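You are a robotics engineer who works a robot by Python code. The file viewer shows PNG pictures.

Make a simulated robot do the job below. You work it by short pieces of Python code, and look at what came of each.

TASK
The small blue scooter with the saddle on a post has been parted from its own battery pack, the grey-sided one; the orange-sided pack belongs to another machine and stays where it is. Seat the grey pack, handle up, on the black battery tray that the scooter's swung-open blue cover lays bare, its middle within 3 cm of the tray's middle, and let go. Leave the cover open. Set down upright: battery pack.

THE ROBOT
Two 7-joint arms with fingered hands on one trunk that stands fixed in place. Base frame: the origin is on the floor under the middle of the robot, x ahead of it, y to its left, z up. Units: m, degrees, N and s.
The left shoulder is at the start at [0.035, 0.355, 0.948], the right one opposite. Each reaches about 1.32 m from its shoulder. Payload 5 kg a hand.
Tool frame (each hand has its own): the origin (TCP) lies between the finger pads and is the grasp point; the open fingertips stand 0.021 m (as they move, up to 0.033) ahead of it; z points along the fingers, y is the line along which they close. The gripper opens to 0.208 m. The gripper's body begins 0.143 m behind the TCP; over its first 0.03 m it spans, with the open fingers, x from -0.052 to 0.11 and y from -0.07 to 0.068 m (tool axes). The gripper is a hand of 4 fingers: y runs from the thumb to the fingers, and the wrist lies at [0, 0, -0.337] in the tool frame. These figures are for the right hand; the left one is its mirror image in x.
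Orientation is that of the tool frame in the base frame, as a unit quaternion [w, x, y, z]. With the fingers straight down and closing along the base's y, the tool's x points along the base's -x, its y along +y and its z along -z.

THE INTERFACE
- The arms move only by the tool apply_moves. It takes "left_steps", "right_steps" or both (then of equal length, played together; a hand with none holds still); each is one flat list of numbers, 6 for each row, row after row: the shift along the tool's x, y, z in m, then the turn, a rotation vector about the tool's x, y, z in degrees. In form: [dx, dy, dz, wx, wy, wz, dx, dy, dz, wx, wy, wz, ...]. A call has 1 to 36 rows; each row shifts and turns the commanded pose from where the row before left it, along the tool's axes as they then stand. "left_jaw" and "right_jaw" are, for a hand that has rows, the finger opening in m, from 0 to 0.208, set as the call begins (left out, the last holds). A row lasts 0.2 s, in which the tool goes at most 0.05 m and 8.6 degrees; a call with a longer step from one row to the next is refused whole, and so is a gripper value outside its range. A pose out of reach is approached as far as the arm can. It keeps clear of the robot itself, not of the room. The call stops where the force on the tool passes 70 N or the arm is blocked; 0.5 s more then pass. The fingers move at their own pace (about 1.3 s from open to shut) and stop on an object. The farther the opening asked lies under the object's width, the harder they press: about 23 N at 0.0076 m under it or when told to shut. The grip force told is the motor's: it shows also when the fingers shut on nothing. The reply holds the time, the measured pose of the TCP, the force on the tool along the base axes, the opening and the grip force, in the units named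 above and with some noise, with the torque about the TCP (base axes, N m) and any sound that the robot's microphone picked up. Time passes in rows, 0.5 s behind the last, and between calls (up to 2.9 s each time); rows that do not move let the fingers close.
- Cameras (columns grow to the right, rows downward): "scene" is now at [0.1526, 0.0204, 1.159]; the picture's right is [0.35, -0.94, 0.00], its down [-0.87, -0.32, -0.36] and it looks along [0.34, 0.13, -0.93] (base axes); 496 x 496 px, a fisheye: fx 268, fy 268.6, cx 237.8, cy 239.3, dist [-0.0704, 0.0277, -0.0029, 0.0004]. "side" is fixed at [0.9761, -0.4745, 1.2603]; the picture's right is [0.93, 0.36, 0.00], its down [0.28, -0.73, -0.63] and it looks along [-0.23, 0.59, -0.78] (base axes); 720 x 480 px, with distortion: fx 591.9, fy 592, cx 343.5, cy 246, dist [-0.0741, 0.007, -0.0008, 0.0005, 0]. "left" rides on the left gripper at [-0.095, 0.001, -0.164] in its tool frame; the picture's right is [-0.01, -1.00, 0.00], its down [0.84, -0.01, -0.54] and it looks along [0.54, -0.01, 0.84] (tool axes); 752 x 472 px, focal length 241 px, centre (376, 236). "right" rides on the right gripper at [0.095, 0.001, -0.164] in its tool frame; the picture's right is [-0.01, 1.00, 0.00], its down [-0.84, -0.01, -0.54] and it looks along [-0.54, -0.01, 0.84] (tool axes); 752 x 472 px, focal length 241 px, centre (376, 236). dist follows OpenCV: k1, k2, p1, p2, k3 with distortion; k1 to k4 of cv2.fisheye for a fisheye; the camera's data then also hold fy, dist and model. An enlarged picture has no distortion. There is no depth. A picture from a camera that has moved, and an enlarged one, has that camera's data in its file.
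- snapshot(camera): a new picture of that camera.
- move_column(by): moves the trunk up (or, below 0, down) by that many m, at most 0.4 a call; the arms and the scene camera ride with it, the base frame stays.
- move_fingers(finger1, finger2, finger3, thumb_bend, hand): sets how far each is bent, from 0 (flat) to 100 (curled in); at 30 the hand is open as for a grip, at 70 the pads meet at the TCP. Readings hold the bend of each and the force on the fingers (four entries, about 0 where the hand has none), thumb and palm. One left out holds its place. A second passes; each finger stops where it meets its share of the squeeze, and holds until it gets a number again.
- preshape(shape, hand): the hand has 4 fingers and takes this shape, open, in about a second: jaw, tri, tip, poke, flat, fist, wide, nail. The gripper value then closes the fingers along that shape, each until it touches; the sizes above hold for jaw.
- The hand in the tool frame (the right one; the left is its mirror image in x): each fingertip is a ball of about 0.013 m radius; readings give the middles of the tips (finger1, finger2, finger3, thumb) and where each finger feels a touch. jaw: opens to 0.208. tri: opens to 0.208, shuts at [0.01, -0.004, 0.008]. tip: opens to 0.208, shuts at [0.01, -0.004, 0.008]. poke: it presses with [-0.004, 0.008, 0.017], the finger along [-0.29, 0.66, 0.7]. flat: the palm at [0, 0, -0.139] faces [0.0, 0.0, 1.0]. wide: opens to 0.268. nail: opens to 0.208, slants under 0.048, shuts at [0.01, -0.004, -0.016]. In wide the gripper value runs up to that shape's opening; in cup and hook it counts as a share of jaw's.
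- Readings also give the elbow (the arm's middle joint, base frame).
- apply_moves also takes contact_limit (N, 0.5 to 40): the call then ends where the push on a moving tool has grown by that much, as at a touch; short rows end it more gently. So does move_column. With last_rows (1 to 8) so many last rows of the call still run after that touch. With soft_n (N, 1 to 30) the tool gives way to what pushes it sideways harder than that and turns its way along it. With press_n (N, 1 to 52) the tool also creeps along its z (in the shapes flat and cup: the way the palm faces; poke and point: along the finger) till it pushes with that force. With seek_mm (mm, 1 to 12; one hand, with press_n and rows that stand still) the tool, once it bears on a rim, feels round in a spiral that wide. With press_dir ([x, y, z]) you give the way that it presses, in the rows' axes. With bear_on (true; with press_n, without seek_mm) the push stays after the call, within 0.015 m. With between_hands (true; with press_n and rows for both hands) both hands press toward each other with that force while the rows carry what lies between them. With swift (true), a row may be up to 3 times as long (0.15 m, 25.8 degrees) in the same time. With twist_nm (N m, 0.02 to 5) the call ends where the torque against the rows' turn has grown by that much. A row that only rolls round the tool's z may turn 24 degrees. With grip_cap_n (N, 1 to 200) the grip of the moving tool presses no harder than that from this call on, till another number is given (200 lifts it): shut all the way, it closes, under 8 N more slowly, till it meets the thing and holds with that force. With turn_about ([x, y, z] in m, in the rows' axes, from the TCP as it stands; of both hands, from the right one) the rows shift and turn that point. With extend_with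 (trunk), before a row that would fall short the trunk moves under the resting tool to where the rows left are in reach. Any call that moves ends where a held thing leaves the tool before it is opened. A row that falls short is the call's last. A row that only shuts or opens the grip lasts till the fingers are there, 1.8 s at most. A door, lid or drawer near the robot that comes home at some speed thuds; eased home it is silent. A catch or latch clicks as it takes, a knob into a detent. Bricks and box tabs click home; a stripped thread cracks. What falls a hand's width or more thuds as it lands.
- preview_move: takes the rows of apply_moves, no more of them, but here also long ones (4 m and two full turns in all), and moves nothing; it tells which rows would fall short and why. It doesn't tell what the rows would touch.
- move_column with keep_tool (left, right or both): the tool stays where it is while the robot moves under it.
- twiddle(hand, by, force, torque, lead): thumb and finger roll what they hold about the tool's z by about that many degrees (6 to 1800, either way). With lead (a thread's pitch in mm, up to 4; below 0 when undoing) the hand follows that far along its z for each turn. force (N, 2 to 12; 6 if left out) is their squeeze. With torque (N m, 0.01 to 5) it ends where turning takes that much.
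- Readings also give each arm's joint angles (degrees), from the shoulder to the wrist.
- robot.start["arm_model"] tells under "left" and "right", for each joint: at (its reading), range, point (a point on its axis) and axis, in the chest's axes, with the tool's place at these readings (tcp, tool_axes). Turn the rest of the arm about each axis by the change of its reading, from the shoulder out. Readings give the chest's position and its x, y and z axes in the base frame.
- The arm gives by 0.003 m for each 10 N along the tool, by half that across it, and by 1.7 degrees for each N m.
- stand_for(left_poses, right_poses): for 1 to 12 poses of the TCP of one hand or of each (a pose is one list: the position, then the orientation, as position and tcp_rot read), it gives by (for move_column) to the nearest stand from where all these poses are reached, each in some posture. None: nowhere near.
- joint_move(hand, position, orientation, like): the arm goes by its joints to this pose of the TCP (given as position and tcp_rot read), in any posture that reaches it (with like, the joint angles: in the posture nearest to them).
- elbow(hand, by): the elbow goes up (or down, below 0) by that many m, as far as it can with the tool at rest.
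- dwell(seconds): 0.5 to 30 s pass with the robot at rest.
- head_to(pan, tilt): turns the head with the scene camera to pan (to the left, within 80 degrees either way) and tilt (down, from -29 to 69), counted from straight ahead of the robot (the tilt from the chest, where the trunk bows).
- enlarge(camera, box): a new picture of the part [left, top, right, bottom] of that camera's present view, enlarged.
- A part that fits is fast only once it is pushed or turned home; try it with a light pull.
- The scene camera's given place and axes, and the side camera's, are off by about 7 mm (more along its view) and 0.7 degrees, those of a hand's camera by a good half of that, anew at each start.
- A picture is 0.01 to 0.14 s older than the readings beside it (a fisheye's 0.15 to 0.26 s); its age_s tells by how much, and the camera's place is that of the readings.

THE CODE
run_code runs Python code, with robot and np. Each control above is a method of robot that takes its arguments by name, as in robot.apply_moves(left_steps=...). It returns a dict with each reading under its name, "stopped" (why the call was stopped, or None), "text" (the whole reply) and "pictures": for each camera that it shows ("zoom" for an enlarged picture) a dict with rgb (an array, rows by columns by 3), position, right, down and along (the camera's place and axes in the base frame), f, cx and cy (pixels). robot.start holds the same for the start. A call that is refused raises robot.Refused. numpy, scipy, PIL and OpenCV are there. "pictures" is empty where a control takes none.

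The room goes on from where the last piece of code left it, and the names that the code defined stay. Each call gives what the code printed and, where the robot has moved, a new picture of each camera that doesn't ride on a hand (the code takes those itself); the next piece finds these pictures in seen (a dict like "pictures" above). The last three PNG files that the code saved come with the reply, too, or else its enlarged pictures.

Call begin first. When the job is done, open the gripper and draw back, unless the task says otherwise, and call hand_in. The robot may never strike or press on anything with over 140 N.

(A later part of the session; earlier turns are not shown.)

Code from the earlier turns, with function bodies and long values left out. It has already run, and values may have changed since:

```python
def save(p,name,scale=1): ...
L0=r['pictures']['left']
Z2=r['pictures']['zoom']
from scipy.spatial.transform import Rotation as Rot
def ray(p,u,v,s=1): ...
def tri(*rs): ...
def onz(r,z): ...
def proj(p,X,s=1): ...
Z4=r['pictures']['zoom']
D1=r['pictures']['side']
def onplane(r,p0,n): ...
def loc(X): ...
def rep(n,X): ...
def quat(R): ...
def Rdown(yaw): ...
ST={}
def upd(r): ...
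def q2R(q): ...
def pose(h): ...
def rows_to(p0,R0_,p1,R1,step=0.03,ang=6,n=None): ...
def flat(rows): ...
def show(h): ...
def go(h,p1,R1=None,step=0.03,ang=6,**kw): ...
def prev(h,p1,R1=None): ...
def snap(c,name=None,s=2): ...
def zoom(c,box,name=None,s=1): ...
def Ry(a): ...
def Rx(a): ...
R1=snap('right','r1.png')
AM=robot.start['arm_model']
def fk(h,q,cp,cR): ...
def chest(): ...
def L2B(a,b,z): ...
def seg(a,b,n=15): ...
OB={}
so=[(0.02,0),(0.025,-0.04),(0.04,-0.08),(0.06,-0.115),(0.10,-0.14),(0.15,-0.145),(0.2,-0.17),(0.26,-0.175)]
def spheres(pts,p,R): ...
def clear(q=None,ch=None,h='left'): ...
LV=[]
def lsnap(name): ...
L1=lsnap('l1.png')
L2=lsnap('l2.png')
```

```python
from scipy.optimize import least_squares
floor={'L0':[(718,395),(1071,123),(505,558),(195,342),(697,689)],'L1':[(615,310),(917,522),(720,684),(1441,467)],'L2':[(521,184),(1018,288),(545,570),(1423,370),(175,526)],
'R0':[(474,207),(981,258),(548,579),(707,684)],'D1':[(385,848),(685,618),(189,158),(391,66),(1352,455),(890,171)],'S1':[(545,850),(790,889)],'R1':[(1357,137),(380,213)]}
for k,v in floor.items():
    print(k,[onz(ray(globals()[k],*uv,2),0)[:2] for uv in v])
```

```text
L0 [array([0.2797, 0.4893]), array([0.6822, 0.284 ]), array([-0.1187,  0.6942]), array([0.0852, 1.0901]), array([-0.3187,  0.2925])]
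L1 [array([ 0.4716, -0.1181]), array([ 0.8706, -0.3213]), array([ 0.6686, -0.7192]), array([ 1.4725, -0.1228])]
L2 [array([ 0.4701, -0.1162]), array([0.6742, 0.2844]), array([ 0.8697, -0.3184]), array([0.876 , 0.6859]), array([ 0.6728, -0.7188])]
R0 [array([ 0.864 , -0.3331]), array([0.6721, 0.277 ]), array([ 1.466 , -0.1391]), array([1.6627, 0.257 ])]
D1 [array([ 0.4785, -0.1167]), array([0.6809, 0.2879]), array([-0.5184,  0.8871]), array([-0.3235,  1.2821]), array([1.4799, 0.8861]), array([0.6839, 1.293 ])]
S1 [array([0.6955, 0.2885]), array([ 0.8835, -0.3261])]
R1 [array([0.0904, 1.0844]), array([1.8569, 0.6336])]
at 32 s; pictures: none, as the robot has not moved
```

```python
# tile grid: origin g0, angle, pitch ; index (i along (0.89,-0.45), j along (0.45,0.89))
obsF=[]
g0=np.array([0.676,0.285]); e1=np.array([0.4,-0.203]); e2=np.array([0.203,0.4])
for k,v in floor.items():
    for uv in v:
        X=onz(ray(globals()[k],*uv,2),0)[:2]; ij=np.linalg.solve(np.c_[e1,e2],X-g0)
        if np.abs(ij-np.round(ij)).max()<0.1 and np.linalg.norm(X-globals()[k]['position'][:2])<2.2: obsF.append((k,uv,2,np.round(ij)))
print(len(obsF))
pts={'lock':[('Z2',(446,279),1),('R0',(773,215),2),('L0',(1441,210),2),('L1',(944,243),2),('L2',(750,470),2),('S1',(667,872),2)],
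'led':[('Z2',(213,204),1),('R0',(840,41),2),('L0',(1274,364),2),('L1',(743.5,204),2),('L2',(689.5,305),2),('S1',(633,923),2)],
'olock':[('R0',(619,425),2),('L1',(1227,411),2),('L2',(756,683),2),('D1',(893,954),2),('S1',(748,791),2)],
'oled':[('R0',(714,470),2),('L1',(1380,245),2),('L2',(871,669),2),('D1',(946,836),2)],
't0':[('Z3',(63,226),1),('Z5',(1216,217),2),('Z4',(580,738),2),('Z7',(664,670),2)],
't1':[('Z3',(460,420),1),('Z5',(223,255),2),('Z4',(728,660),2),('Z7',(827,665),2)],
't2':[('Z3',(579,262),1),('Z5',(305,543),2),('Z4',(662,598),2)],
't3':[('Z3',(196,87),1),('Z5',(1090,519),2),('Z4',(521,662),2)],
'c0':[('Z3',(221,194),1),('Z5',(930,398),2),('Z4',(585,679),2),('Z7',(684,626),2)],
'c1':[('Z3',(316,239),1),('Z5',(711,403),2),('Z4',(622,661),2),('Z7',(722,624),2)]}
grp=lambda k:'L' if k[0]=='L' else ('R' if k[0]=='R' or k in('Z5','Z6') else ('D' if k[0]=='D' or k in('Z0','Z2','Z3') else 'S'))
G=['L','R','D','S']
def corr(p,c):
    M=np.c_[p['right'],p['down'],p['along']]; M2=M@Rot.from_rotvec(c[3:]).as_matrix()
    q=dict(p); q['position']=p['position']+M@c[:3]; q['right'],q['down'],q['along']=M2.T; return q
def BA():
    global CAL,PT,GRID
    names=list(pts)
    x0=np.r_[np.zeros(24),g0,np.arctan2(e1[1],e1[0]),0.449,np.concatenate([tri(*[ray(globals()[k],*uv,s) for k,uv,s in pts[n]])[0] for n in names])]
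    def res(x):
        C={g:x[6*i:6*i+6] for i,g in enumerate(G)}; out=[]
        def rr(k,uv,s,X):
            o,d=ray(corr(globals()[k],C[grp(k)]),*uv,s); v=X-o; D=np.linalg.norm(v)
            return np.cross(v,d)/np.hypot(0.001,D*0.003)
        a=x[26]; E=x[27]*np.array([[np.cos(a),-np.sin(a)],[np.sin(a),np.cos(a)]])
        for k,uv,s,ij in obsF: out.append(rr(k,uv,s,np.r_[x[24:26]+E@ij,0]))
        for i,n in enumerate(names):
            for k,uv,s in pts[n]: out.append(rr(k,uv,s,x[28+3*i:31+3*i]))
        for g in G:
            f=0.6 if g in 'LR' else 1
            out.append(C[g][:3]/(0.006*f)); out.append(C[g][3:]/(0.01*f))
        return np.concatenate(out)
    s=least_squares(res,x0,loss='soft_l1')
    CAL={g:s.x[6*i:6*i+6] for i,g in enumerate(G)}; PT={n:s.x[28+3*i:31+3*i] for i,n in enumerate(names)}; GRID=s.x[24:28]
    print('rms',np.sqrt(np.mean(s.fun**2)),np.abs(s.fun).max()); print(CAL); print(GRID); print(PT)
BA()
cs=np.array([PT['t%d'%i] for i in range(4)]); print(cs.mean(0)); d=cs[1]+cs[2]-cs[0]-cs[3]; print(np.degrees(np.arctan2(d[1],d[0])),np.linalg.norm(d)/2)
cL=lambda p:corr(p,CAL['L']); cR=lambda p:corr(p,CAL['R']); cD=lambda p:corr(p,CAL['D']); cS=lambda p:corr(p,CAL['S'])
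zt=PT['led'][2]
print([onz(ray(cL(L2),*uv,2),zt-0.003) for uv in [(658,228),(846,230),(821,492),(681,491)]])
print([onz(ray(cL(L1),*uv,2),zt-0.003) for uv in [(670,194),(1032,173),(917,336)]])
```

```text
27
rms 0.37315699261531365 1.599013426754213
{'L': array([ 0.0001,  0.0005, -0.0009, -0.0033, -0.004 ,  0.0054]), 'R': array([ 0.0015,  0.0004,  0.0012, -0.0096,  0.004 , -0.0026]), 'D': array([-0.0041,  0.0021, -0.0033,  0.0002,  0.0016,  0.0118]), 'S': array([-0.0024,  0.0007, -0.0042, -0.0051, -0.0051, -0.0008])}
[ 0.6772  0.2827 -0.4765  0.4506]
{'lock': array([0.7288, 0.0058, 0.1137]), 'led': array([0.5816, 0.0042, 0.1102]), 'olock': array([ 1.0262, -0.0773,  0.1153]), 'oled': array([1.0474, 0.0613, 0.11  ]), 't0': array([0.8202, 0.6326, 0.1978]), 't1': array([1.0891, 0.5494, 0.1972]), 't2': array([1.1414, 0.7144, 0.196 ]), 't3': array([0.872 , 0.7935, 0.1999]), 'c0': array([0.9111, 0.6939, 0.1996]), 'c1': array([0.9782, 0.6737, 0.1987])}
[0.9807 0.6725 0.1977]
-16.776804167784924 0.2811467298999888
[array([0.5282, 0.0009, 0.1072]), array([0.5661, 0.1229, 0.1072]), array([0.7748, 0.0601, 0.1072]), array([ 0.7362, -0.0633,  0.1072])]
[array([0.5301, 0.0007, 0.1072]), array([0.7738, 0.0575, 0.1072]), array([ 0.7368, -0.064 ,  0.1072])]
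at 32 s; pictures: none, as the robot has not moved
```

```python
T=np.array([0.981,0.672,0.198]); ya=-16.8; ax=np.array([np.cos(np.radians(ya)),np.sin(np.radians(ya)),0]); lat=np.array([-ax[1],ax[0],0])
PC=np.array([0.6513,0.030,0.108])
def ploc(X): v=X-PC; return np.array([v@ax,v@lat,X[2]])
for n,uv in [('post0',(246,138)),('post1',(399,250)),('bar mid',(318,157)),('bar top',(324,148)),('bar bot',(312,166))]:
    print(n,ploc(onplane(ray(cD(Z2),*uv),PC,lat)))
for n,uv in [('post0',(1247,346)),('post1',(1392,246)),('bar mid',(1355,311))]:
    print(n,ploc(onplane(ray(cL(L0),*uv,2),PC,lat)))
OB['seat']=np.array([L2B(a,b,z) for (a0,b0),(a1,b1) in zip(so[:-1],so[1:]) for a,b in np.linspace((a0,b0),(a1,b1),4) for z in (0.635,0.67,0.71)])
for n,a,b in [('cover near top front',(520,580),(968,183)),('cover near top rear',(670,522),(1170,262)),('cover low front',(515,640),(962,265))]:
    X,e=tri(ray(cS(Z4),*a,2),ray(cD(D1),*b,2)); rep(n,X); print(e)
for n,uv in [('nose',(778,550)),('nose bottom',(750,521)),('nose top',(760,584))]:
    rep(n,onplane(ray(cR(R1),*uv,2),T,lat))
for uv in [(1092,80),(1100,112),(1140,140),(1195,158),(1225,185),(1260,207),(1310,208)]:
    print(loc(onz(ray(cD(D1),*uv,2),0.645)))
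r=upd(robot.move_column(by=-0.1,keep_tool='left')); show('left'); show('right'); print(clear(),ST['chest axes'],ST['trunk travel left (down, up)'])
```

```text
post0 [-0.0733  0.      0.1089]
post1 [0.0457 0.     0.1061]
bar mid [-0.0109  0.      0.1549]
bar top [-0.0044  0.      0.1727]
bar bot [-0.0176  0.      0.1366]
post0 [-0.0727  0.      0.1151]
post1 [0.0444 0.     0.1161]
bar mid [-0.0163  0.      0.1526]
cover near top front [0.8715 0.7863 0.3663] loc [-0.1378  0.0778  0.3663]
[0.0011 0.0011]
cover near top rear [1.1215 0.6948 0.3791] loc [0.1279 0.0624 0.3791]
[0.0045 0.0045]
cover low front [0.8848 0.8165 0.2172] loc [-0.1339  0.1105  0.2172]
[0.0037 0.0037]
nose [1.0036 0.6652 0.6876] loc [0.0236 0.     0.6876]
nose bottom [1.0429 0.6533 0.6444] loc [ 0.0647 -0.      0.6444]
nose top [1.0296 0.6573 0.7376] loc [ 0.0508 -0.      0.7376]
[ 0.0233 -0.0738  0.645 ]
[ 0.0521 -0.1196  0.645 ]
[ 0.0997 -0.1387  0.645 ]
[ 0.1501 -0.1338  0.645 ]
[ 0.1861 -0.1555  0.645 ]
[ 0.2216 -0.1666  0.645 ]
[ 0.257  -0.1405  0.645 ]
left stop: None p [0.6018 0.0461 0.3083] z [ 0.0046  0.0034 -1.    ] x [ 0.955  -0.2965  0.0034] F [-0.4, 0.1, 0.0] Tq [0.03, 0.01, -0.02] w 0.2079 0.1 
   q [52.8, 15.1, -60.7, 104.7, -131.7, 110.7, 142.8] elb [0.4195, 0.4568, 0.5013] chest [0.0361, -0.0005, 0.85]
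right stop: None p [ 0.72   -0.3202  0.6528] z [ 0.5829  0.4924 -0.6464] x [-0.4952 -0.4154 -0.763 ] F [0.0, -0.2, -0.5] Tq [0.02, 0.02, 0.04] w 0.2079 0.1 
   q [44.1, 61.1, -22.3, 129.7, -108.1, 68.7, 101.5] elb [0.237, -0.7969, 0.6585] chest [0.0361, -0.0005, 0.85]
{'basket': 0.193, 'bar': 0.317, 'stem': 0.265, 'fwheel': 0.231, 'seat': 0.477, 'cover': 0.469, 'post': 0.621} [[0.9897, -0.0001, -0.1429], [0.0001, 1.0, 0.0], [0.1429, 0.0, 0.9897]] [-0.227, 0.394]
at 34 s; pictures: scene, side
```

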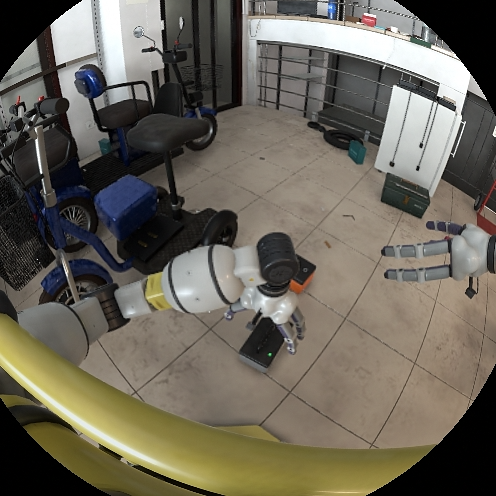

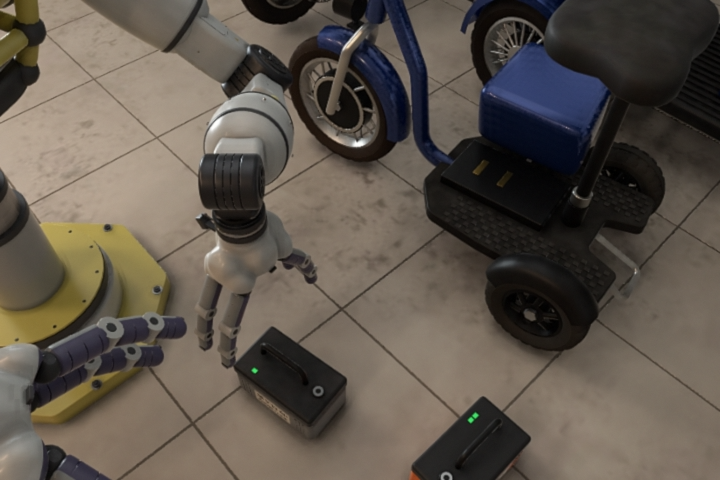

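```python
Rv=Rdown(60)
r=upd(robot.apply_moves(left_steps=[0]*6,left_jaw=0.013)); print(ST['left_fingertips'],ST['left_bend'])
go('left',[0.60,0.045,0.33],Rdown(115)); 
Za=zoom('side',[140,130,380,370],'za.png',1.5)
L3=lsnap('l3.png')
r=upd(robot.apply_moves(left_steps=[0]*6,left_jaw=0.05)); print(ST['left_fingertips'],ST['left_bend'])
Zb=zoom('side',[140,130,380,370],'zb.png',1.5)
```

```text
[[-0.0288, 0.0161, 0.0065], [0.0291, 0.0161, 0.0069], [0.0289, -0.0161, 0.0066], [-0.0288, -0.0181, 0.0082]] [69.0, 69.0, 69.0, 67.0]
left stop: None p [0.5993 0.0435 0.33  ] z [-0.0023  0.0038 -1.    ] x [ 0.4212 -0.907  -0.0044] F [0.6, -0.8, -0.2] Tq [0.05, -0.02, 0.03] w 0.0125 0.2 
   q [67.6, 20.1, -75.8, 105.6, -117.1, 99.9, 104.4] elb [0.4838, 0.4955, 0.6047] chest [0.0362, -0.0005, 0.8495]
[[-0.0295, 0.0382, 0.0084], [0.0293, 0.039, 0.008], [0.0292, -0.0385, 0.0079], [-0.0291, -0.0376, 0.0091]] [60.0, 60.0, 60.0, 61.0]
at 41 s; pictures: scene, side, za.png, l3.png, zb.png
```

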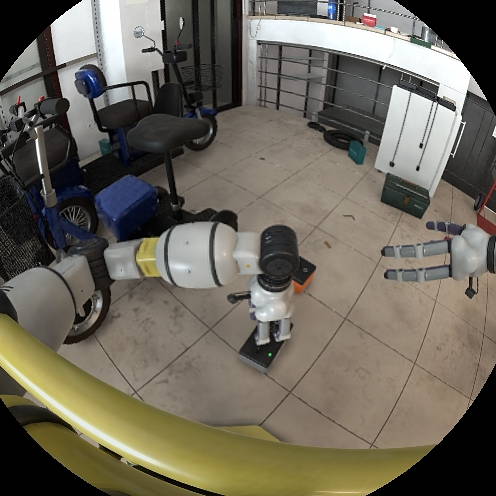

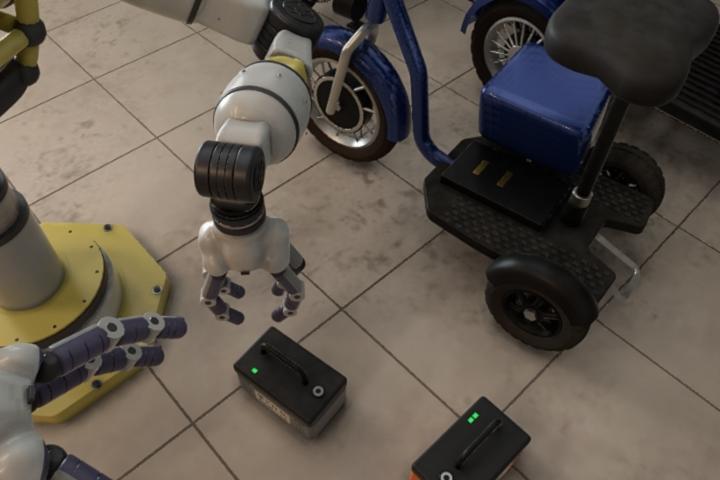

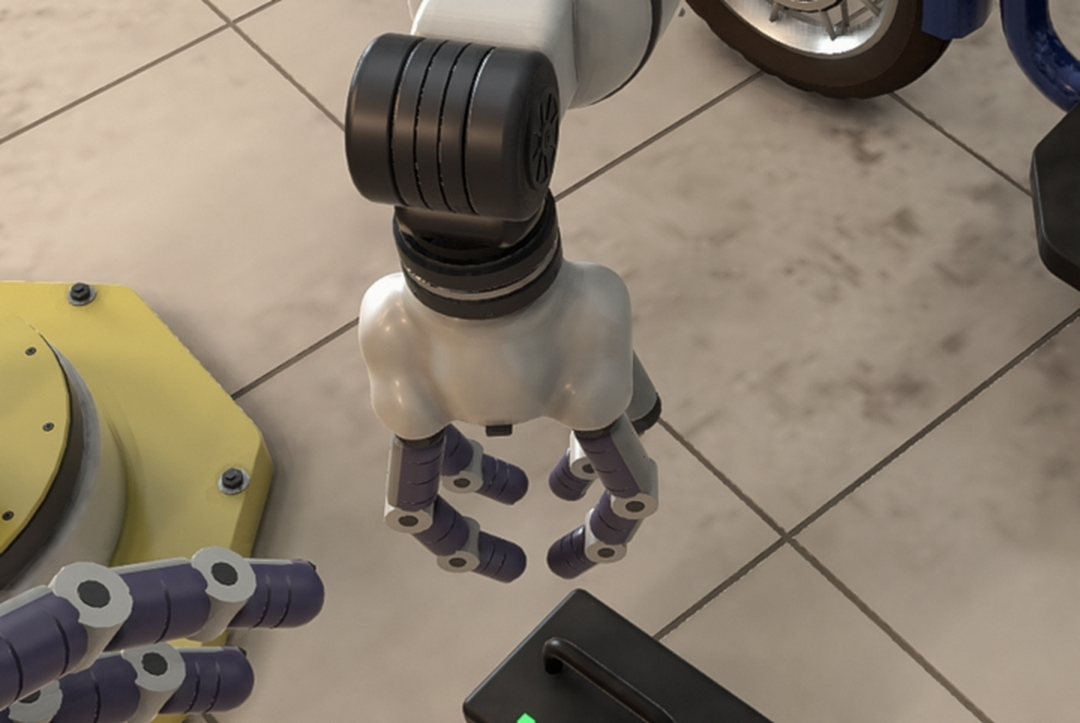

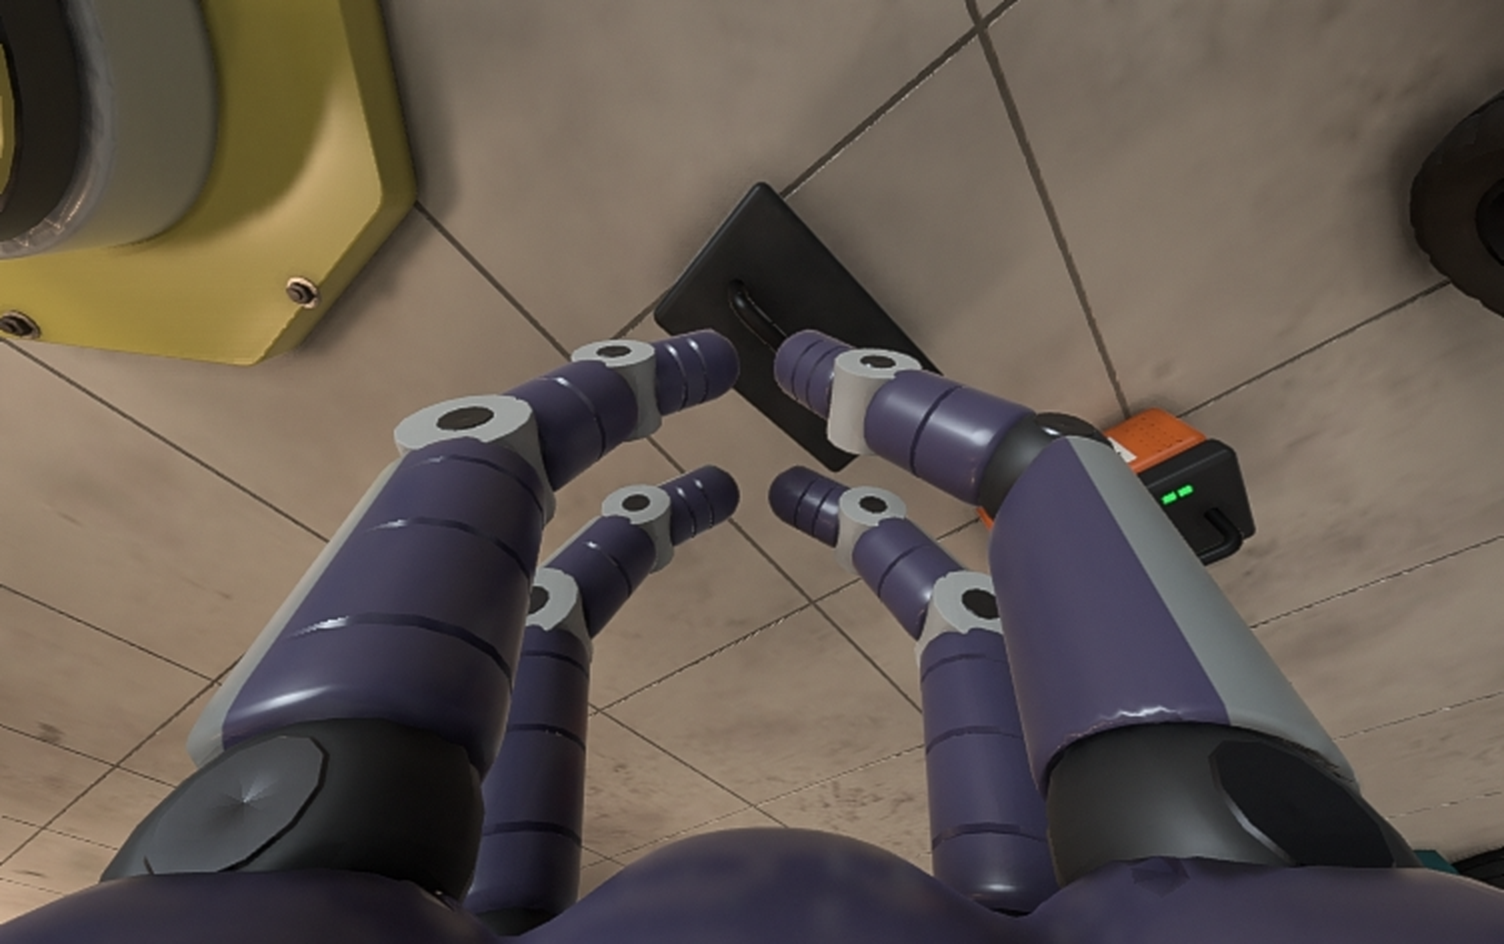

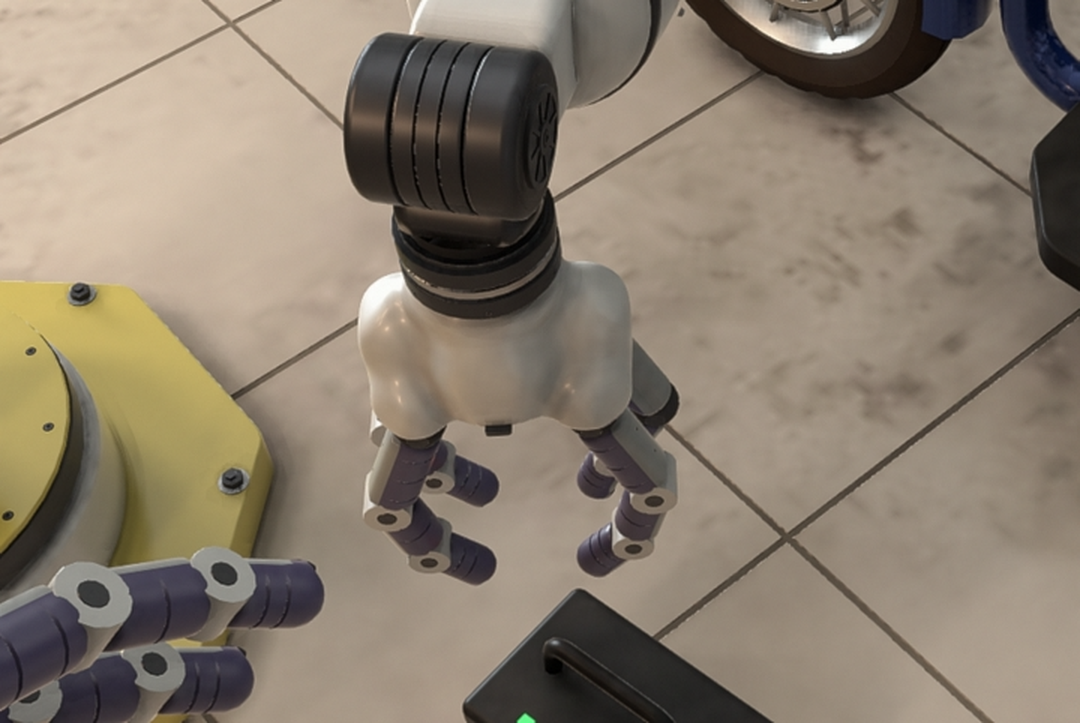

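```python
def Rgrip(latt,fwd,yaw=ya,flip=False):
    a=np.array([np.cos(np.radians(yaw)),np.sin(np.radians(yaw)),0]); l=np.array([-a[1],a[0],0])
    R=Rot.from_rotvec(a*np.radians(latt)).as_matrix()@Rdown(yaw+180)@Ry(fwd)
    return R@np.diag([-1,-1,1.]) if flip else R
RG=Rgrip(22,10); print(RG, RG[:,2]@ax,RG[:,2]@lat)
rng=np.array(AM['left']['range'])
def ik(p,R,ez,q0,ch=None):
    ch=ch or chest()
    def f(q):
        pp,RR,pts=fk('left',q,*ch)
        return np.r_[(pp-p)*100,Rot.from_matrix(R.T@RR).as_rotvec()*30,(pts[3][2]-ez)*5]
    s=least_squares(f,np.clip(q0,rng[:,0]+1,rng[:,1]-1),bounds=(rng[:,0],rng[:,1])); return s.x,np.abs(s.fun[:6]).max(),fk('left',s.x,*ch)[2][3]
def spheres(pts,p,R):
    S=[]
    for t in np.linspace(0,1,8): S.append((*(pts[1]+t*(pts[3]-pts[1])),0.10 if t<0.6 else 0.075))
    S.append((*((pts[3]+pts[4])/2),0.065))
    for t in np.linspace(0,1,7): S.append((*(pts[4]+t*(pts[5]-pts[4])),0.088 if 0.1<t<0.6 else (0.06 if t<0.95 else 0.066)))
    for zz,r in ((-0.28,0.05),(-0.22,0.065),(-0.17,0.08)): S.append((*(p+R[:,2]*zz),r))
    return np.array(S)
q0=np.array([50,15,-60,100,-130,100,130.])
for nm,p in (('pick',PC-0.01*ax+[0,0,0.04]),('mid',np.array([0.75,0.25,0.40])),('pre',L2B(-0.06,-0.2,0.39)),('place',L2B(-0.015,-0.008,0.35))):
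    for ez in (0.45,0.52,0.58,0.65,0.72):
        q,e,el=ik(p,RG,ez,q0); print(nm,np.round(q),round(e,2),el,clear(q))
```

```text
[[ 0.924  -0.268   0.2729]
 [-0.3469 -0.8876  0.303 ]
 [ 0.161  -0.3746 -0.9131]] 0.17364817766693036 0.36891547752548215
pick [  46.    6.  -73.   88. -164.  106.  139.] 0.0 [0.3779 0.3702 0.4501] {'basket': 0.296, 'bar': 0.356, 'stem': 0.369, 'fwheel': 0.317, 'seat': 0.592, 'cover': 0.546, 'post': 0.713}
pick [  58.    8.  -88.   88. -148.  100.  151.] 0.0 [0.4476 0.387  0.52  ] {'basket': 0.248, 'bar': 0.313, 'stem': 0.314, 'fwheel': 0.294, 'seat': 0.516, 'cover': 0.493, 'post': 0.652}
pick [  67.    7.  -99.   88. -138.   94.  159.] 0.0 [0.491  0.3822 0.58  ] {'basket': 0.243, 'bar': 0.275, 'stem': 0.304, 'fwheel': 0.31, 'seat': 0.467, 'cover': 0.482, 'post': 0.612}
pick [  77.    5. -112.   88. -127.   86.  166.] 0.0 [0.5276 0.3603 0.65  ] {'basket': 0.265, 'bar': 0.24, 'stem': 0.318, 'fwheel': 0.359, 'seat': 0.437, 'cover': 0.501, 'post': 0.586}
pick [  86.    0. -123.   88. -118.   78.  172.] 0.0 [0.5489 0.325  0.7152] {'basket': 0.294, 'bar': 0.219, 'stem': 0.35, 'fwheel': 0.425, 'seat': 0.431, 'cover': 0.544, 'post': 0.586}
mid [  63.   27.  -62.  106. -142.  115.  130.] 0.05 [0.45   0.5559 0.5909] {'basket': 0.078, 'bar': 0.257, 'stem': 0.164, 'fwheel': 0.176, 'seat': 0.382, 'cover': 0.422, 'post': 0.524}
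mid [  63.   27.  -62.  106. -142.  115.  130.] 0.03 [0.4506 0.556  0.5918] {'basket': 0.078, 'bar': 0.256, 'stem': 0.164, 'fwheel': 0.177, 'seat': 0.382, 'cover': 0.422, 'post': 0.524}
mid [  63.   27.  -63.  106. -142.  115.  130.] 0.0 [0.451  0.5561 0.5926] {'basket': 0.078, 'bar': 0.256, 'stem': 0.164, 'fwheel': 0.177, 'seat': 0.382, 'cover': 0.421, 'post': 0.524}
mid [  72.   30.  -73.  106. -134.  109.  137.] 0.0 [0.4717 0.5776 0.65  ] {'basket': 0.051, 'bar': 0.221, 'stem': 0.138, 'fwheel': 0.202, 'seat': 0.37, 'cover': 0.422, 'post': 0.52}
mid [  82.   32.  -86.  106. -125.  102.  143.] 0.0 [0.4919 0.5894 0.72  ] {'basket': 0.036, 'bar': 0.179, 'stem': 0.122, 'fwheel': 0.253, 'seat': 0.357, 'cover': 0.442, 'post': 0.509}
pre [  48.   26.  -25.   92. -164.  109.   88.] 0.01 [0.376  0.5659 0.5089] {'basket': 0.104, 'bar': 0.276, 'stem': 0.16, 'fwheel': 0.145, 'seat': 0.149, 'cover': 0.262, 'post': 0.281}
pre [  49.   28.  -28.   92. -161.  108.   90.] 0.0 [0.3776 0.5805 0.52  ] {'basket': 0.086, 'bar': 0.271, 'stem': 0.151, 'fwheel': 0.137, 'seat': 0.149, 'cover': 0.262, 'post': 0.281}
pre [  56.   37.  -42.   92. -148.  103.  101.] 0.0 [0.3867 0.6387 0.58  ] {'basket': 0.016, 'bar': 0.249, 'stem': 0.115, 'fwheel': 0.128, 'seat': 0.149, 'cover': 0.262, 'post': 0.281}
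pre [  66.   43.  -59.   92. -137.   97.  109.] 0.0 [0.399  0.6785 0.65  ] {'basket': -0.024, 'bar': 0.221, 'stem': 0.091, 'fwheel': 0.167, 'seat': 0.149, 'cover': 0.262, 'post': 0.281}
pre [  77.   46.  -77.   92. -128.   89.  116.] 0.0 [0.4124 0.6984 0.72  ] {'basket': -0.048, 'bar': 0.184, 'stem': 0.077, 'fwheel': 0.226, 'seat': 0.149, 'cover': 0.262, 'post': 0.281}
place [  55.   28.  -20.   66. -164.   91.   73.] 0.02 [0.4108 0.5834 0.5587] {'basket': 0.049, 'bar': 0.283, 'stem': 0.064, 'fwheel': 0.136, 'seat': 0.059, 'cover': 0.078, 'post': 0.138}
place [  55.   28.  -20.   66. -164.   91.   73.] 0.01 [0.4111 0.5834 0.5589] {'basket': 0.049, 'bar': 0.283, 'stem': 0.064, 'fwheel': 0.137, 'seat': 0.059, 'cover': 0.078, 'post': 0.138}
place [  57.   32.  -28.   66. -157.   89.   78.] 0.0 [0.409  0.6105 0.58  ] {'basket': 0.025, 'bar': 0.273, 'stem': 0.048, 'fwheel': 0.137, 'seat': 0.059, 'cover': 0.078, 'post': 0.138}
place [  66.   41.  -52.   66. -140.   83.   88.] 0.0 [0.411  0.6653 0.65  ] {'basket': -0.023, 'bar': 0.243, 'stem': 0.018, 'fwheel': 0.162, 'seat': 0.059, 'cover': 0.078, 'post': 0.138}
place [  78.   45.  -76.   66. -126.   75.   95.] 0.0 [0.4209 0.6893 0.72  ] {'basket': -0.044, 'bar': 0.197, 'stem': 0.003, 'fwheel': 0.2, 'seat': 0.059, 'cover': 0.078, 'post': 0.138}
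at 41 s; pictures: none, as the robot has not moved
```

```python
def chz(z):
    s=max(0,0.061+(0.949-z)*0.825); x=max(0,0.015+(0.949-z)*0.212); c=np.sqrt(1-s*s)
    return np.array([x,0,z]),np.array([[c,0,s],[0,1,0],[-s,0,c]])
print(chz(0.85),chest())
def ik5(p,R,q5,q0,ch):
    def f(q):
        pp,RR,pts=fk('left',q,*ch)
        return np.r_[(pp-p)*100,Rot.from_matrix(R.T@RR).as_rotvec()*30,(q[4]-q5)*0.02]
    s=least_squares(f,np.clip(q0,rng[:,0]+1,rng[:,1]-1),bounds=(rng[:,0],rng[:,1])); return s.x,np.abs(s.fun[:6]).max(),fk('left',s.x,*ch)[2][3]
for z in (0.95,1.0):
  ch=chz(z)
  for nm,p in (('pick',PC-0.01*ax+[0,0,0.04]),('mid',np.array([0.80,0.22,0.38])),('pre',L2B(-0.03,-0.25,0.38)),('place',L2B(-0.015,-0.008,0.35))):
    for q5 in (-149,-135,15,0,-15):
        q0=np.array([50,15,-60,80,q5,100 if q5<-90 else -100,130. if q5<-90 else -60])
        q,e,el=ik5(p,RG,q5,q0,ch); c=clear(q,ch); print(z,nm,np.round(q),round(e,2),el,{k:c[k] for k in('basket','bar','stem')})
```

```text
(array([0.036, 0.   , 0.85 ]), array([[ 0.9898,  0.    ,  0.1427],
       [ 0.    ,  1.    ,  0.    ],
       [-0.1427,  0.    ,  0.9898]])) (array([ 0.0362, -0.0005,  0.8496]), array([[ 0.9897,  0.    ,  0.1433],
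       [ 0.    ,  1.    ,  0.    ],
       [-0.1433,  0.    ,  0.9897]]))
0.95 pick [  52.    4.  -93.   74. -149.   88.  151.] 0.0 [0.4156 0.3568 0.6081] {'basket': 0.279, 'bar': 0.271, 'stem': 0.355}
0.95 pick [  63.    2. -109.   74. -135.   81.  160.] 0.0 [0.4665 0.3398 0.6759] {'basket': 0.287, 'bar': 0.234, 'stem': 0.354}
0.95 pick [ 40.   3. -76.  74.  15. -93. -41.] 0.0 [0.3485 0.348  0.5455] {'basket': 0.307, 'bar': 0.321, 'stem': 0.391}
0.95 pick [ 31.  -1. -61.  74.   0. -95. -52.] 0.0 [0.2836 0.3174 0.5041] {'basket': 0.342, 'bar': 0.356, 'stem': 0.455}
0.95 pick [ 22.  -7. -47.  74. -15. -93. -63.] 0.0 [0.221  0.2682 0.481 ] {'basket': 0.376, 'bar': 0.38, 'stem': 0.533}
0.95 mid [  56.   20.  -66.   87. -149.  102.  126.] 0.0 [0.4323 0.5    0.6623] {'basket': 0.137, 'bar': 0.216, 'stem': 0.225}
0.95 mid [  68.   23.  -84.   87. -135.   94.  136.] 0.0 [0.4735 0.523  0.7476] {'basket': 0.104, 'bar': 0.147, 'stem': 0.189}
0.95 mid [  45.   14.  -49.   87.   15. -107.  -67.] 0.0 [0.3864 0.449  0.5901] {'basket': 0.198, 'bar': 0.269, 'stem': 0.288}
0.95 mid [  38.    6.  -36.   87.    0. -108.  -79.] 0.0 [0.3465 0.3853 0.545 ] {'basket': 0.272, 'bar': 0.314, 'stem': 0.361}
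0.95 mid [  32.   -4.  -24.   87.  -15. -107.  -91.] 0.0 [0.3103 0.3091 0.5209] {'basket': 0.343, 'bar': 0.345, 'stem': 0.443}
0.95 pre [  53.   31.  -54.   80. -149.   92.  107.] 0.0 [0.3922 0.5957 0.6739] {'basket': 0.056, 'bar': 0.221, 'stem': 0.162}
0.95 pre [  66.   36.  -77.   80. -135.   84.  117.] 0.0 [0.4224 0.6289 0.7589] {'basket': 0.015, 'bar': 0.169, 'stem': 0.134}
0.95 pre [ 43.  23. -34.  80.  15. -97. -86.] 0.0 [0.3658 0.5313 0.6016] {'basket': 0.125, 'bar': 0.261, 'stem': 0.204}
0.95 pre [ 38.  13. -18.  80.   0. -99. -98.] 0.0 [0.3492 0.4547 0.5585] {'basket': 0.204, 'bar': 0.282, 'stem': 0.252}
0.95 pre [  36.    2.   -4.   80.  -15.  -97. -110.] 0.0 [0.3409 0.3677 0.5399] {'basket': 0.258, 'bar': 0.298, 'stem': 0.285}
0.95 place [  56.   32.  -44.   53. -149.   75.   83.] 0.0 [0.4038 0.6048 0.6984] {'basket': 0.029, 'bar': 0.207, 'stem': 0.053}
0.95 place [  63.   37.  -64.   53. -135.   70.   89.] 0.0 [0.4139 0.6328 0.7479] {'basket': 0.003, 'bar': 0.182, 'stem': 0.034}
0.95 place [  50.   25.  -23.   53.   15.  -79. -106.] 0.0 [0.4006 0.5573 0.6547] {'basket': 0.071, 'bar': 0.226, 'stem': 0.085}
0.95 place [  48.   17.   -5.   53.    0.  -80. -115.] 0.0 [0.4056 0.5032 0.6299] {'basket': 0.107, 'bar': 0.239, 'stem': 0.115}
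0.95 place [  49.    9.   12.   53.  -15.  -79. -124.] 0.0 [0.4177 0.4452 0.6227] {'basket': 0.144, 'bar': 0.245, 'stem': 0.145}
1.0 pick [  48.    2.  -95.   65. -149.   82.  150.] 0.0 [0.3967 0.3324 0.6505] {'basket': 0.307, 'bar': 0.262, 'stem': 0.387}
1.0 pick [  58.   -1. -112.   65. -135.   75.  158.] 0.0 [0.442  0.3147 0.7082] {'basket': 0.315, 'bar': 0.234, 'stem': 0.387}
1.0 pick [ 38.   1. -78.  65.  15. -86. -41.] 0.0 [0.3358 0.3274 0.5956] {'basket': 0.329, 'bar': 0.305, 'stem': 0.418}
1.0 pick [ 29.  -2. -62.  65.   0. -88. -51.] 0.0 [0.2763 0.3013 0.5584] {'basket': 0.354, 'bar': 0.344, 'stem': 0.47}
1.0 pick [ 21.  -8. -46.  65. -15. -86. -61.] 0.0 [0.2193 0.2575 0.5376] {'basket': 0.384, 'bar': 0.373, 'stem': 0.539}
1.0 mid [  53.   19.  -70.   82. -149.   96.  126.] 0.0 [0.4215 0.4922 0.7088] {'basket': 0.147, 'bar': 0.194, 'stem': 0.241}
1.0 mid [  66.   22.  -89.   82. -135.   88.  136.] 0.0 [0.4649 0.5088 0.7914] {'basket': 0.12, 'bar': 0.113, 'stem': 0.208}
1.0 mid [  42.   14.  -52.   82.   15. -101.  -66.] 0.0 [0.3727 0.4459 0.637 ] {'basket': 0.205, 'bar': 0.25, 'stem': 0.302}
1.0 mid [  35.    6.  -37.   82.    0. -102.  -78.] 0.0 [0.3306 0.3842 0.5917] {'basket': 0.276, 'bar': 0.295, 'stem': 0.373}
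1.0 mid [  29.   -4.  -24.   82.  -15. -101.  -90.] 0.0 [0.2935 0.3087 0.5679] {'basket': 0.347, 'bar': 0.335, 'stem': 0.446}
1.0 pre [  51.   30.  -58.   75. -149.   86.  107.] 0.0 [0.3855 0.5834 0.7194] {'basket': 0.069, 'bar': 0.198, 'stem': 0.168}
1.0 pre [  63.   34.  -81.   75. -135.   78.  117.] 0.0 [0.4187 0.611  0.7994] {'basket': 0.034, 'bar': 0.136, 'stem': 0.149}
1.0 pre [ 41.  22. -36.  75.  15. -91. -85.] 0.0 [0.3557 0.5241 0.6493] {'basket': 0.135, 'bar': 0.241, 'stem': 0.208}
1.0 pre [ 36.  12. -20.  75.   0. -93. -96.] 0.0 [0.3368 0.4508 0.6069] {'basket': 0.205, 'bar': 0.266, 'stem': 0.255}
1.0 pre [  33.    2.   -4.   75.  -15.  -91. -108.] 0.0 [0.3276 0.3666 0.5886] {'basket': 0.257, 'bar': 0.283, 'stem': 0.285}
1.0 place [  54.   29.  -46.   43. -149.   68.   81.] 0.0 [0.4088 0.5761 0.7458] {'basket': 0.052, 'bar': 0.171, 'stem': 0.068}
1.0 place [  60.   32.  -65.   43. -135.   64.   87.] 0.0 [0.4186 0.598  0.7837] {'basket': 0.031, 'bar': 0.143, 'stem': 0.053}
1.0 place [  50.   23.  -25.   43.   15.  -71. -106.] 0.0 [0.4044 0.5387 0.7117] {'basket': 0.084, 'bar': 0.196, 'stem': 0.095}
1.0 place [  48.   16.   -7.   43.    0.  -72. -114.] 0.0 [0.4071 0.4956 0.6917] {'basket': 0.11, 'bar': 0.21, 'stem': 0.124}
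1.0 place [  48.   10.   11.   43.  -15.  -71. -121.] 0.0 [0.4161 0.4494 0.6855] {'basket': 0.141, 'bar': 0.216, 'stem': 0.149}
at 41 s; pictures: none, as the robot has not moved
```

```python
upd(robot.head_to(pan=-50,tilt=35)); snap('scene','s3.png',1.5)
upd(robot.head_to(pan=15,tilt=45))
upd(robot.move_column(by=0.135)); show('left'); show('right'); print(clear())
qa=[42,10,-45,75,-149,30,130]
pa,Ra,ptsa=fk('left',qa,*chest()); print(pa,Ra,ptsa,clear(qa))
prev('left',pa,Ra)
prev('right',[0.68,-0.50,0.72],Rdown(20)@Ry(-35))
```

```text
left stop: None p [0.6002 0.045  0.4651] z [ 0.0011  0.0017 -1.    ] x [ 0.4237 -0.9058 -0.0011] F [-0.7, 0.9, -0.2] Tq [0.0, 0.0, 0.01] w 0.0493 0.1 
   q [62.7, 19.7, -75.8, 102.4, -116.9, 98.7, 102.2] elb [0.4606, 0.4934, 0.7472] chest [0.0101, -0.0006, 0.9847]
right stop: None p [ 0.7199 -0.3194  0.7866] z [ 0.5824  0.4906 -0.6482] x [-0.4962 -0.417  -0.7615] F [0.2, -0.1, 0.9] Tq [0.0, -0.01, 0.0] w 0.2079 0.2 
   q [38.0, 55.1, -19.6, 126.3, -109.8, 73.3, 98.3] elb [0.2352, -0.7644, 0.7604] chest [0.0101, -0.0006, 0.9847]
{'basket': 0.136, 'bar': 0.151, 'stem': 0.221, 'fwheel': 0.332, 'seat': 0.44, 'cover': 0.517, 'post': 0.599}
[ 0.9963 -0.0585  0.5259] [[ 0.6034 -0.3149  0.7326]
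 [ 0.2986 -0.7627 -0.5738]
 [ 0.7394  0.5649 -0.3661]] [[0.0301 0.268  0.9839]
 [0.03   0.3547 0.9839]
 [0.126  0.3813 0.8678]
 [0.3732 0.4172 0.6104]
 [0.5048 0.3357 0.6021]
 [0.7492 0.1349 0.6493]
 [0.7896 0.1034 0.6292]] {'basket': 0.233, 'bar': 0.266, 'stem': 0.323, 'fwheel': 0.318, 'seat': 0.401, 'cover': 0.504, 'post': 0.55}
every row is in reach
left fingertips at the last pose, as now bent (base frame): [[0.972, -0.101, 0.522], [1.007, -0.084, 0.565], [1.031, -0.026, 0.522], [0.997, -0.044, 0.479]]
every row is in reach
right fingertips at the last pose, as now bent (base frame): [[0.622, -0.397, 0.697], [0.666, -0.381, 0.731], [0.746, -0.601, 0.731], [0.701, -0.617, 0.698]]
at 47 s; pictures: scene, side, s3.png
```

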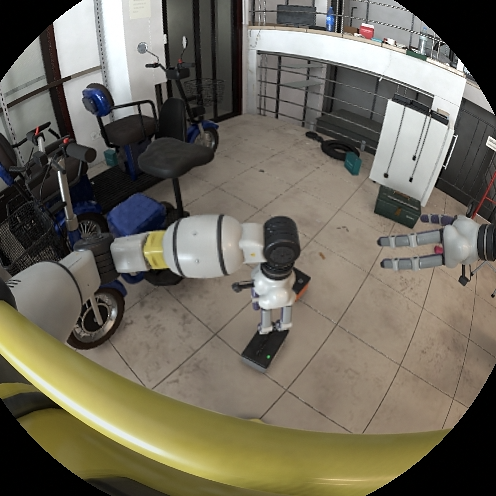

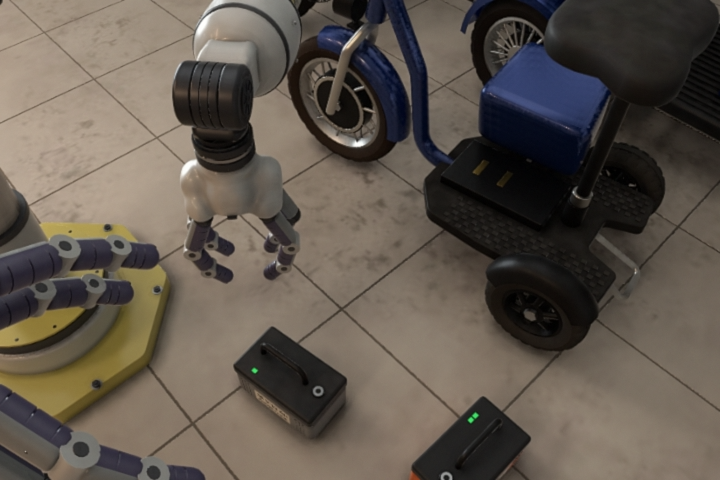

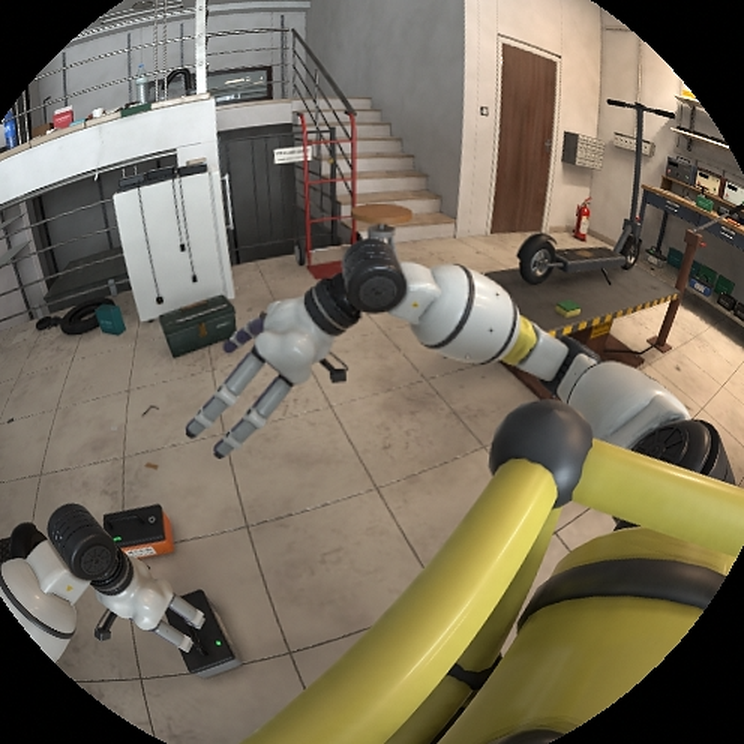

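```python
go('left',pa,Ra,step=0.025,ang=5); print(clear())
q=np.array(ST['left_joint angles']); qb=np.array(qa,float); qb[4]+=180; qb[5]*=-1; qb[6]-=180
print(qb)
try:
    r=upd(robot.joint_move(hand='left',position=[float(v) for v in pa],orientation=[float(v) for v in quat(Ra)],like=[float(v) for v in qb])); show('left'); print(clear())
except robot.Refused as e: print('refused',e)
```

```text
left stop: None p [ 0.9953 -0.0577  0.5264] z [ 0.7263 -0.5788 -0.3708] x [0.6129 0.3012 0.7305] F [0.0, 1.9, 0.4] Tq [0.06, 0.11, -0.07] w 0.0497 0.1 
   q [41.9, 9.9, -44.7, 75.1, -148.1, 30.4, 129.5] elb [0.3715, 0.4173, 0.6124] chest [0.01, -0.0005, 0.9851]
{'basket': 0.233, 'bar': 0.266, 'stem': 0.324, 'fwheel': 0.318, 'seat': 0.401, 'cover': 0.505, 'post': 0.55}
[ 42.  10. -45.  75.  31. -30. -50.]
left stop: None p [ 0.9964 -0.0582  0.5255] z [ 0.7337 -0.573  -0.3652] x [0.6019 0.2987 0.7406] F [-0.6, 0.8, 0.0] Tq [0.01, 0.0, 0.02] w 0.0496 0.1 
   q [42.6, 10.6, -46.3, 75.1, 30.5, -29.6, -48.3] elb [0.3749, 0.4233, 0.6131] chest [0.0101, -0.0006, 0.9845]
{'basket': 0.227, 'bar': 0.263, 'stem': 0.318, 'fwheel': 0.314, 'seat': 0.399, 'cover': 0.502, 'post': 0.549}
at 57 s; pictures: scene, side
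```

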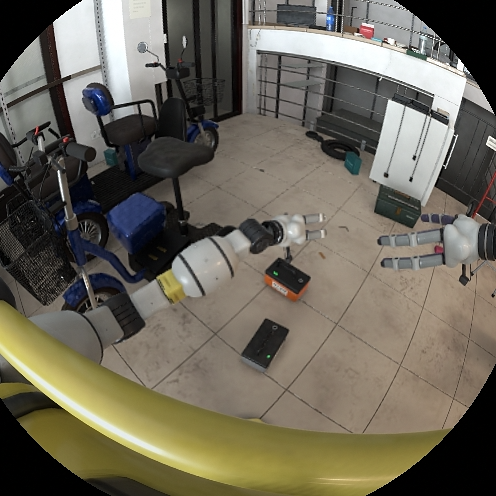

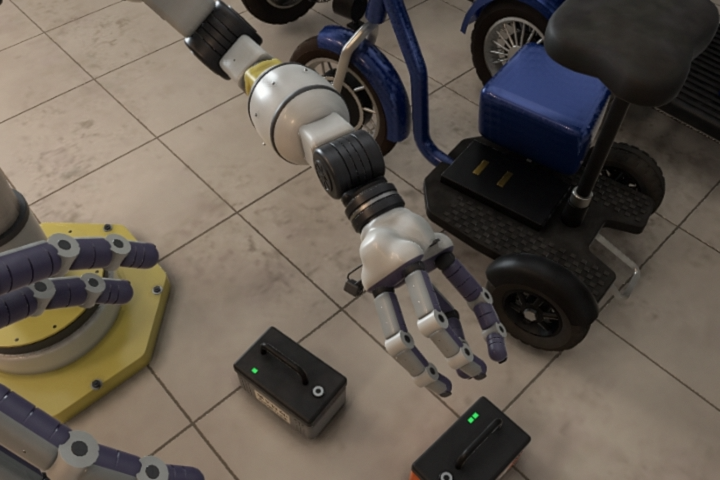

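```python
X,e=tri(ray(cD(D1),1060,628,2),ray(cS(Z4),853,755,2),ray(cR(R1),567,8,2)); rep('hub',X); print(e)
X,e=tri(ray(cD(D1),975,545,2),ray(cS(Z4),772,750,2),ray(cR(R1),705,70,2)); rep('fender front',X); print(e)
def step_path(ps,R,minc=0.03,**kw):
    for p in ps:
        go('left',p,R,**kw); c=clear(); print('   ',c, 'loc',loc(pose('left')[0]))
        if min(c.values())<minc or ST['stopped']: print('HALT'); return False
    return True
step_path([[0.82,0.16,0.38]],RG,step=0.02,ang=5)
step_path([L2B(-0.04,-0.40,0.38),L2B(-0.04,-0.30,0.38)],RG,step=0.02)
L4=lsnap('l4.png')
```

```text
hub [1.1131 0.3429 0.1251] loc [ 0.2216 -0.2769  0.1251]
[0.0012 0.001  0.0019]
fender front [1.0013 0.4143 0.1618] loc [ 0.0939 -0.2409  0.1618]
[0.0156 0.0132 0.0031]
left stop: None p [0.819  0.1604 0.3822] z [ 0.2749  0.2981 -0.9141] x [ 0.924  -0.3447  0.1655] F [-0.7, 0.2, -0.1] Tq [-0.04, 0.0, -0.02] w 0.0496 0.1 
   q [54.9, 12.7, -66.9, 77.4, 28.1, -98.3, -55.1] elb [0.4384, 0.436, 0.686] chest [0.01, -0.0005, 0.9845]
    {'basket': 0.199, 'bar': 0.21, 'stem': 0.28, 'fwheel': 0.332, 'seat': 0.409, 'cover': 0.53, 'post': 0.547} loc [-0.0072 -0.5366  0.3822]
left stop: None p [0.8276 0.2986 0.3786] z [ 0.2727  0.3034 -0.913 ] x [ 0.9231 -0.3499  0.1594] F [0.2, 0.2, 0.1] Tq [0.0, 0.02, 0.0] w 0.0496 0.0 
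   q [53.1, 24.7, -64.2, 83.3, 30.4, -95.0, -60.4] elb [0.4089, 0.5369, 0.6937] chest [0.0101, -0.0007, 0.9845]
    {'basket': 0.107, 'bar': 0.204, 'stem': 0.213, 'fwheel': 0.271, 'seat': 0.299, 'cover': 0.448, 'post': 0.434} loc [-0.0389 -0.4018  0.3786]
left stop: None p [0.8551 0.3982 0.3824] z [ 0.2707  0.3059 -0.9127] x [ 0.9242 -0.3479  0.1575] F [0.6, -0.6, 0.7] Tq [-0.02, 0.02, 0.0] w 0.0496 0.0 
   q [53.4, 30.8, -62.0, 81.3, 32.9, -90.3, -66.6] elb [0.3966, 0.5872, 0.7122] chest [0.0101, -0.0007, 0.9845]
    {'basket': 0.064, 'bar': 0.202, 'stem': 0.182, 'fwheel': 0.26, 'seat': 0.216, 'cover': 0.352, 'post': 0.348} loc [-0.0414 -0.2985  0.3824]
at 65 s; pictures: scene, side, l4.png
```

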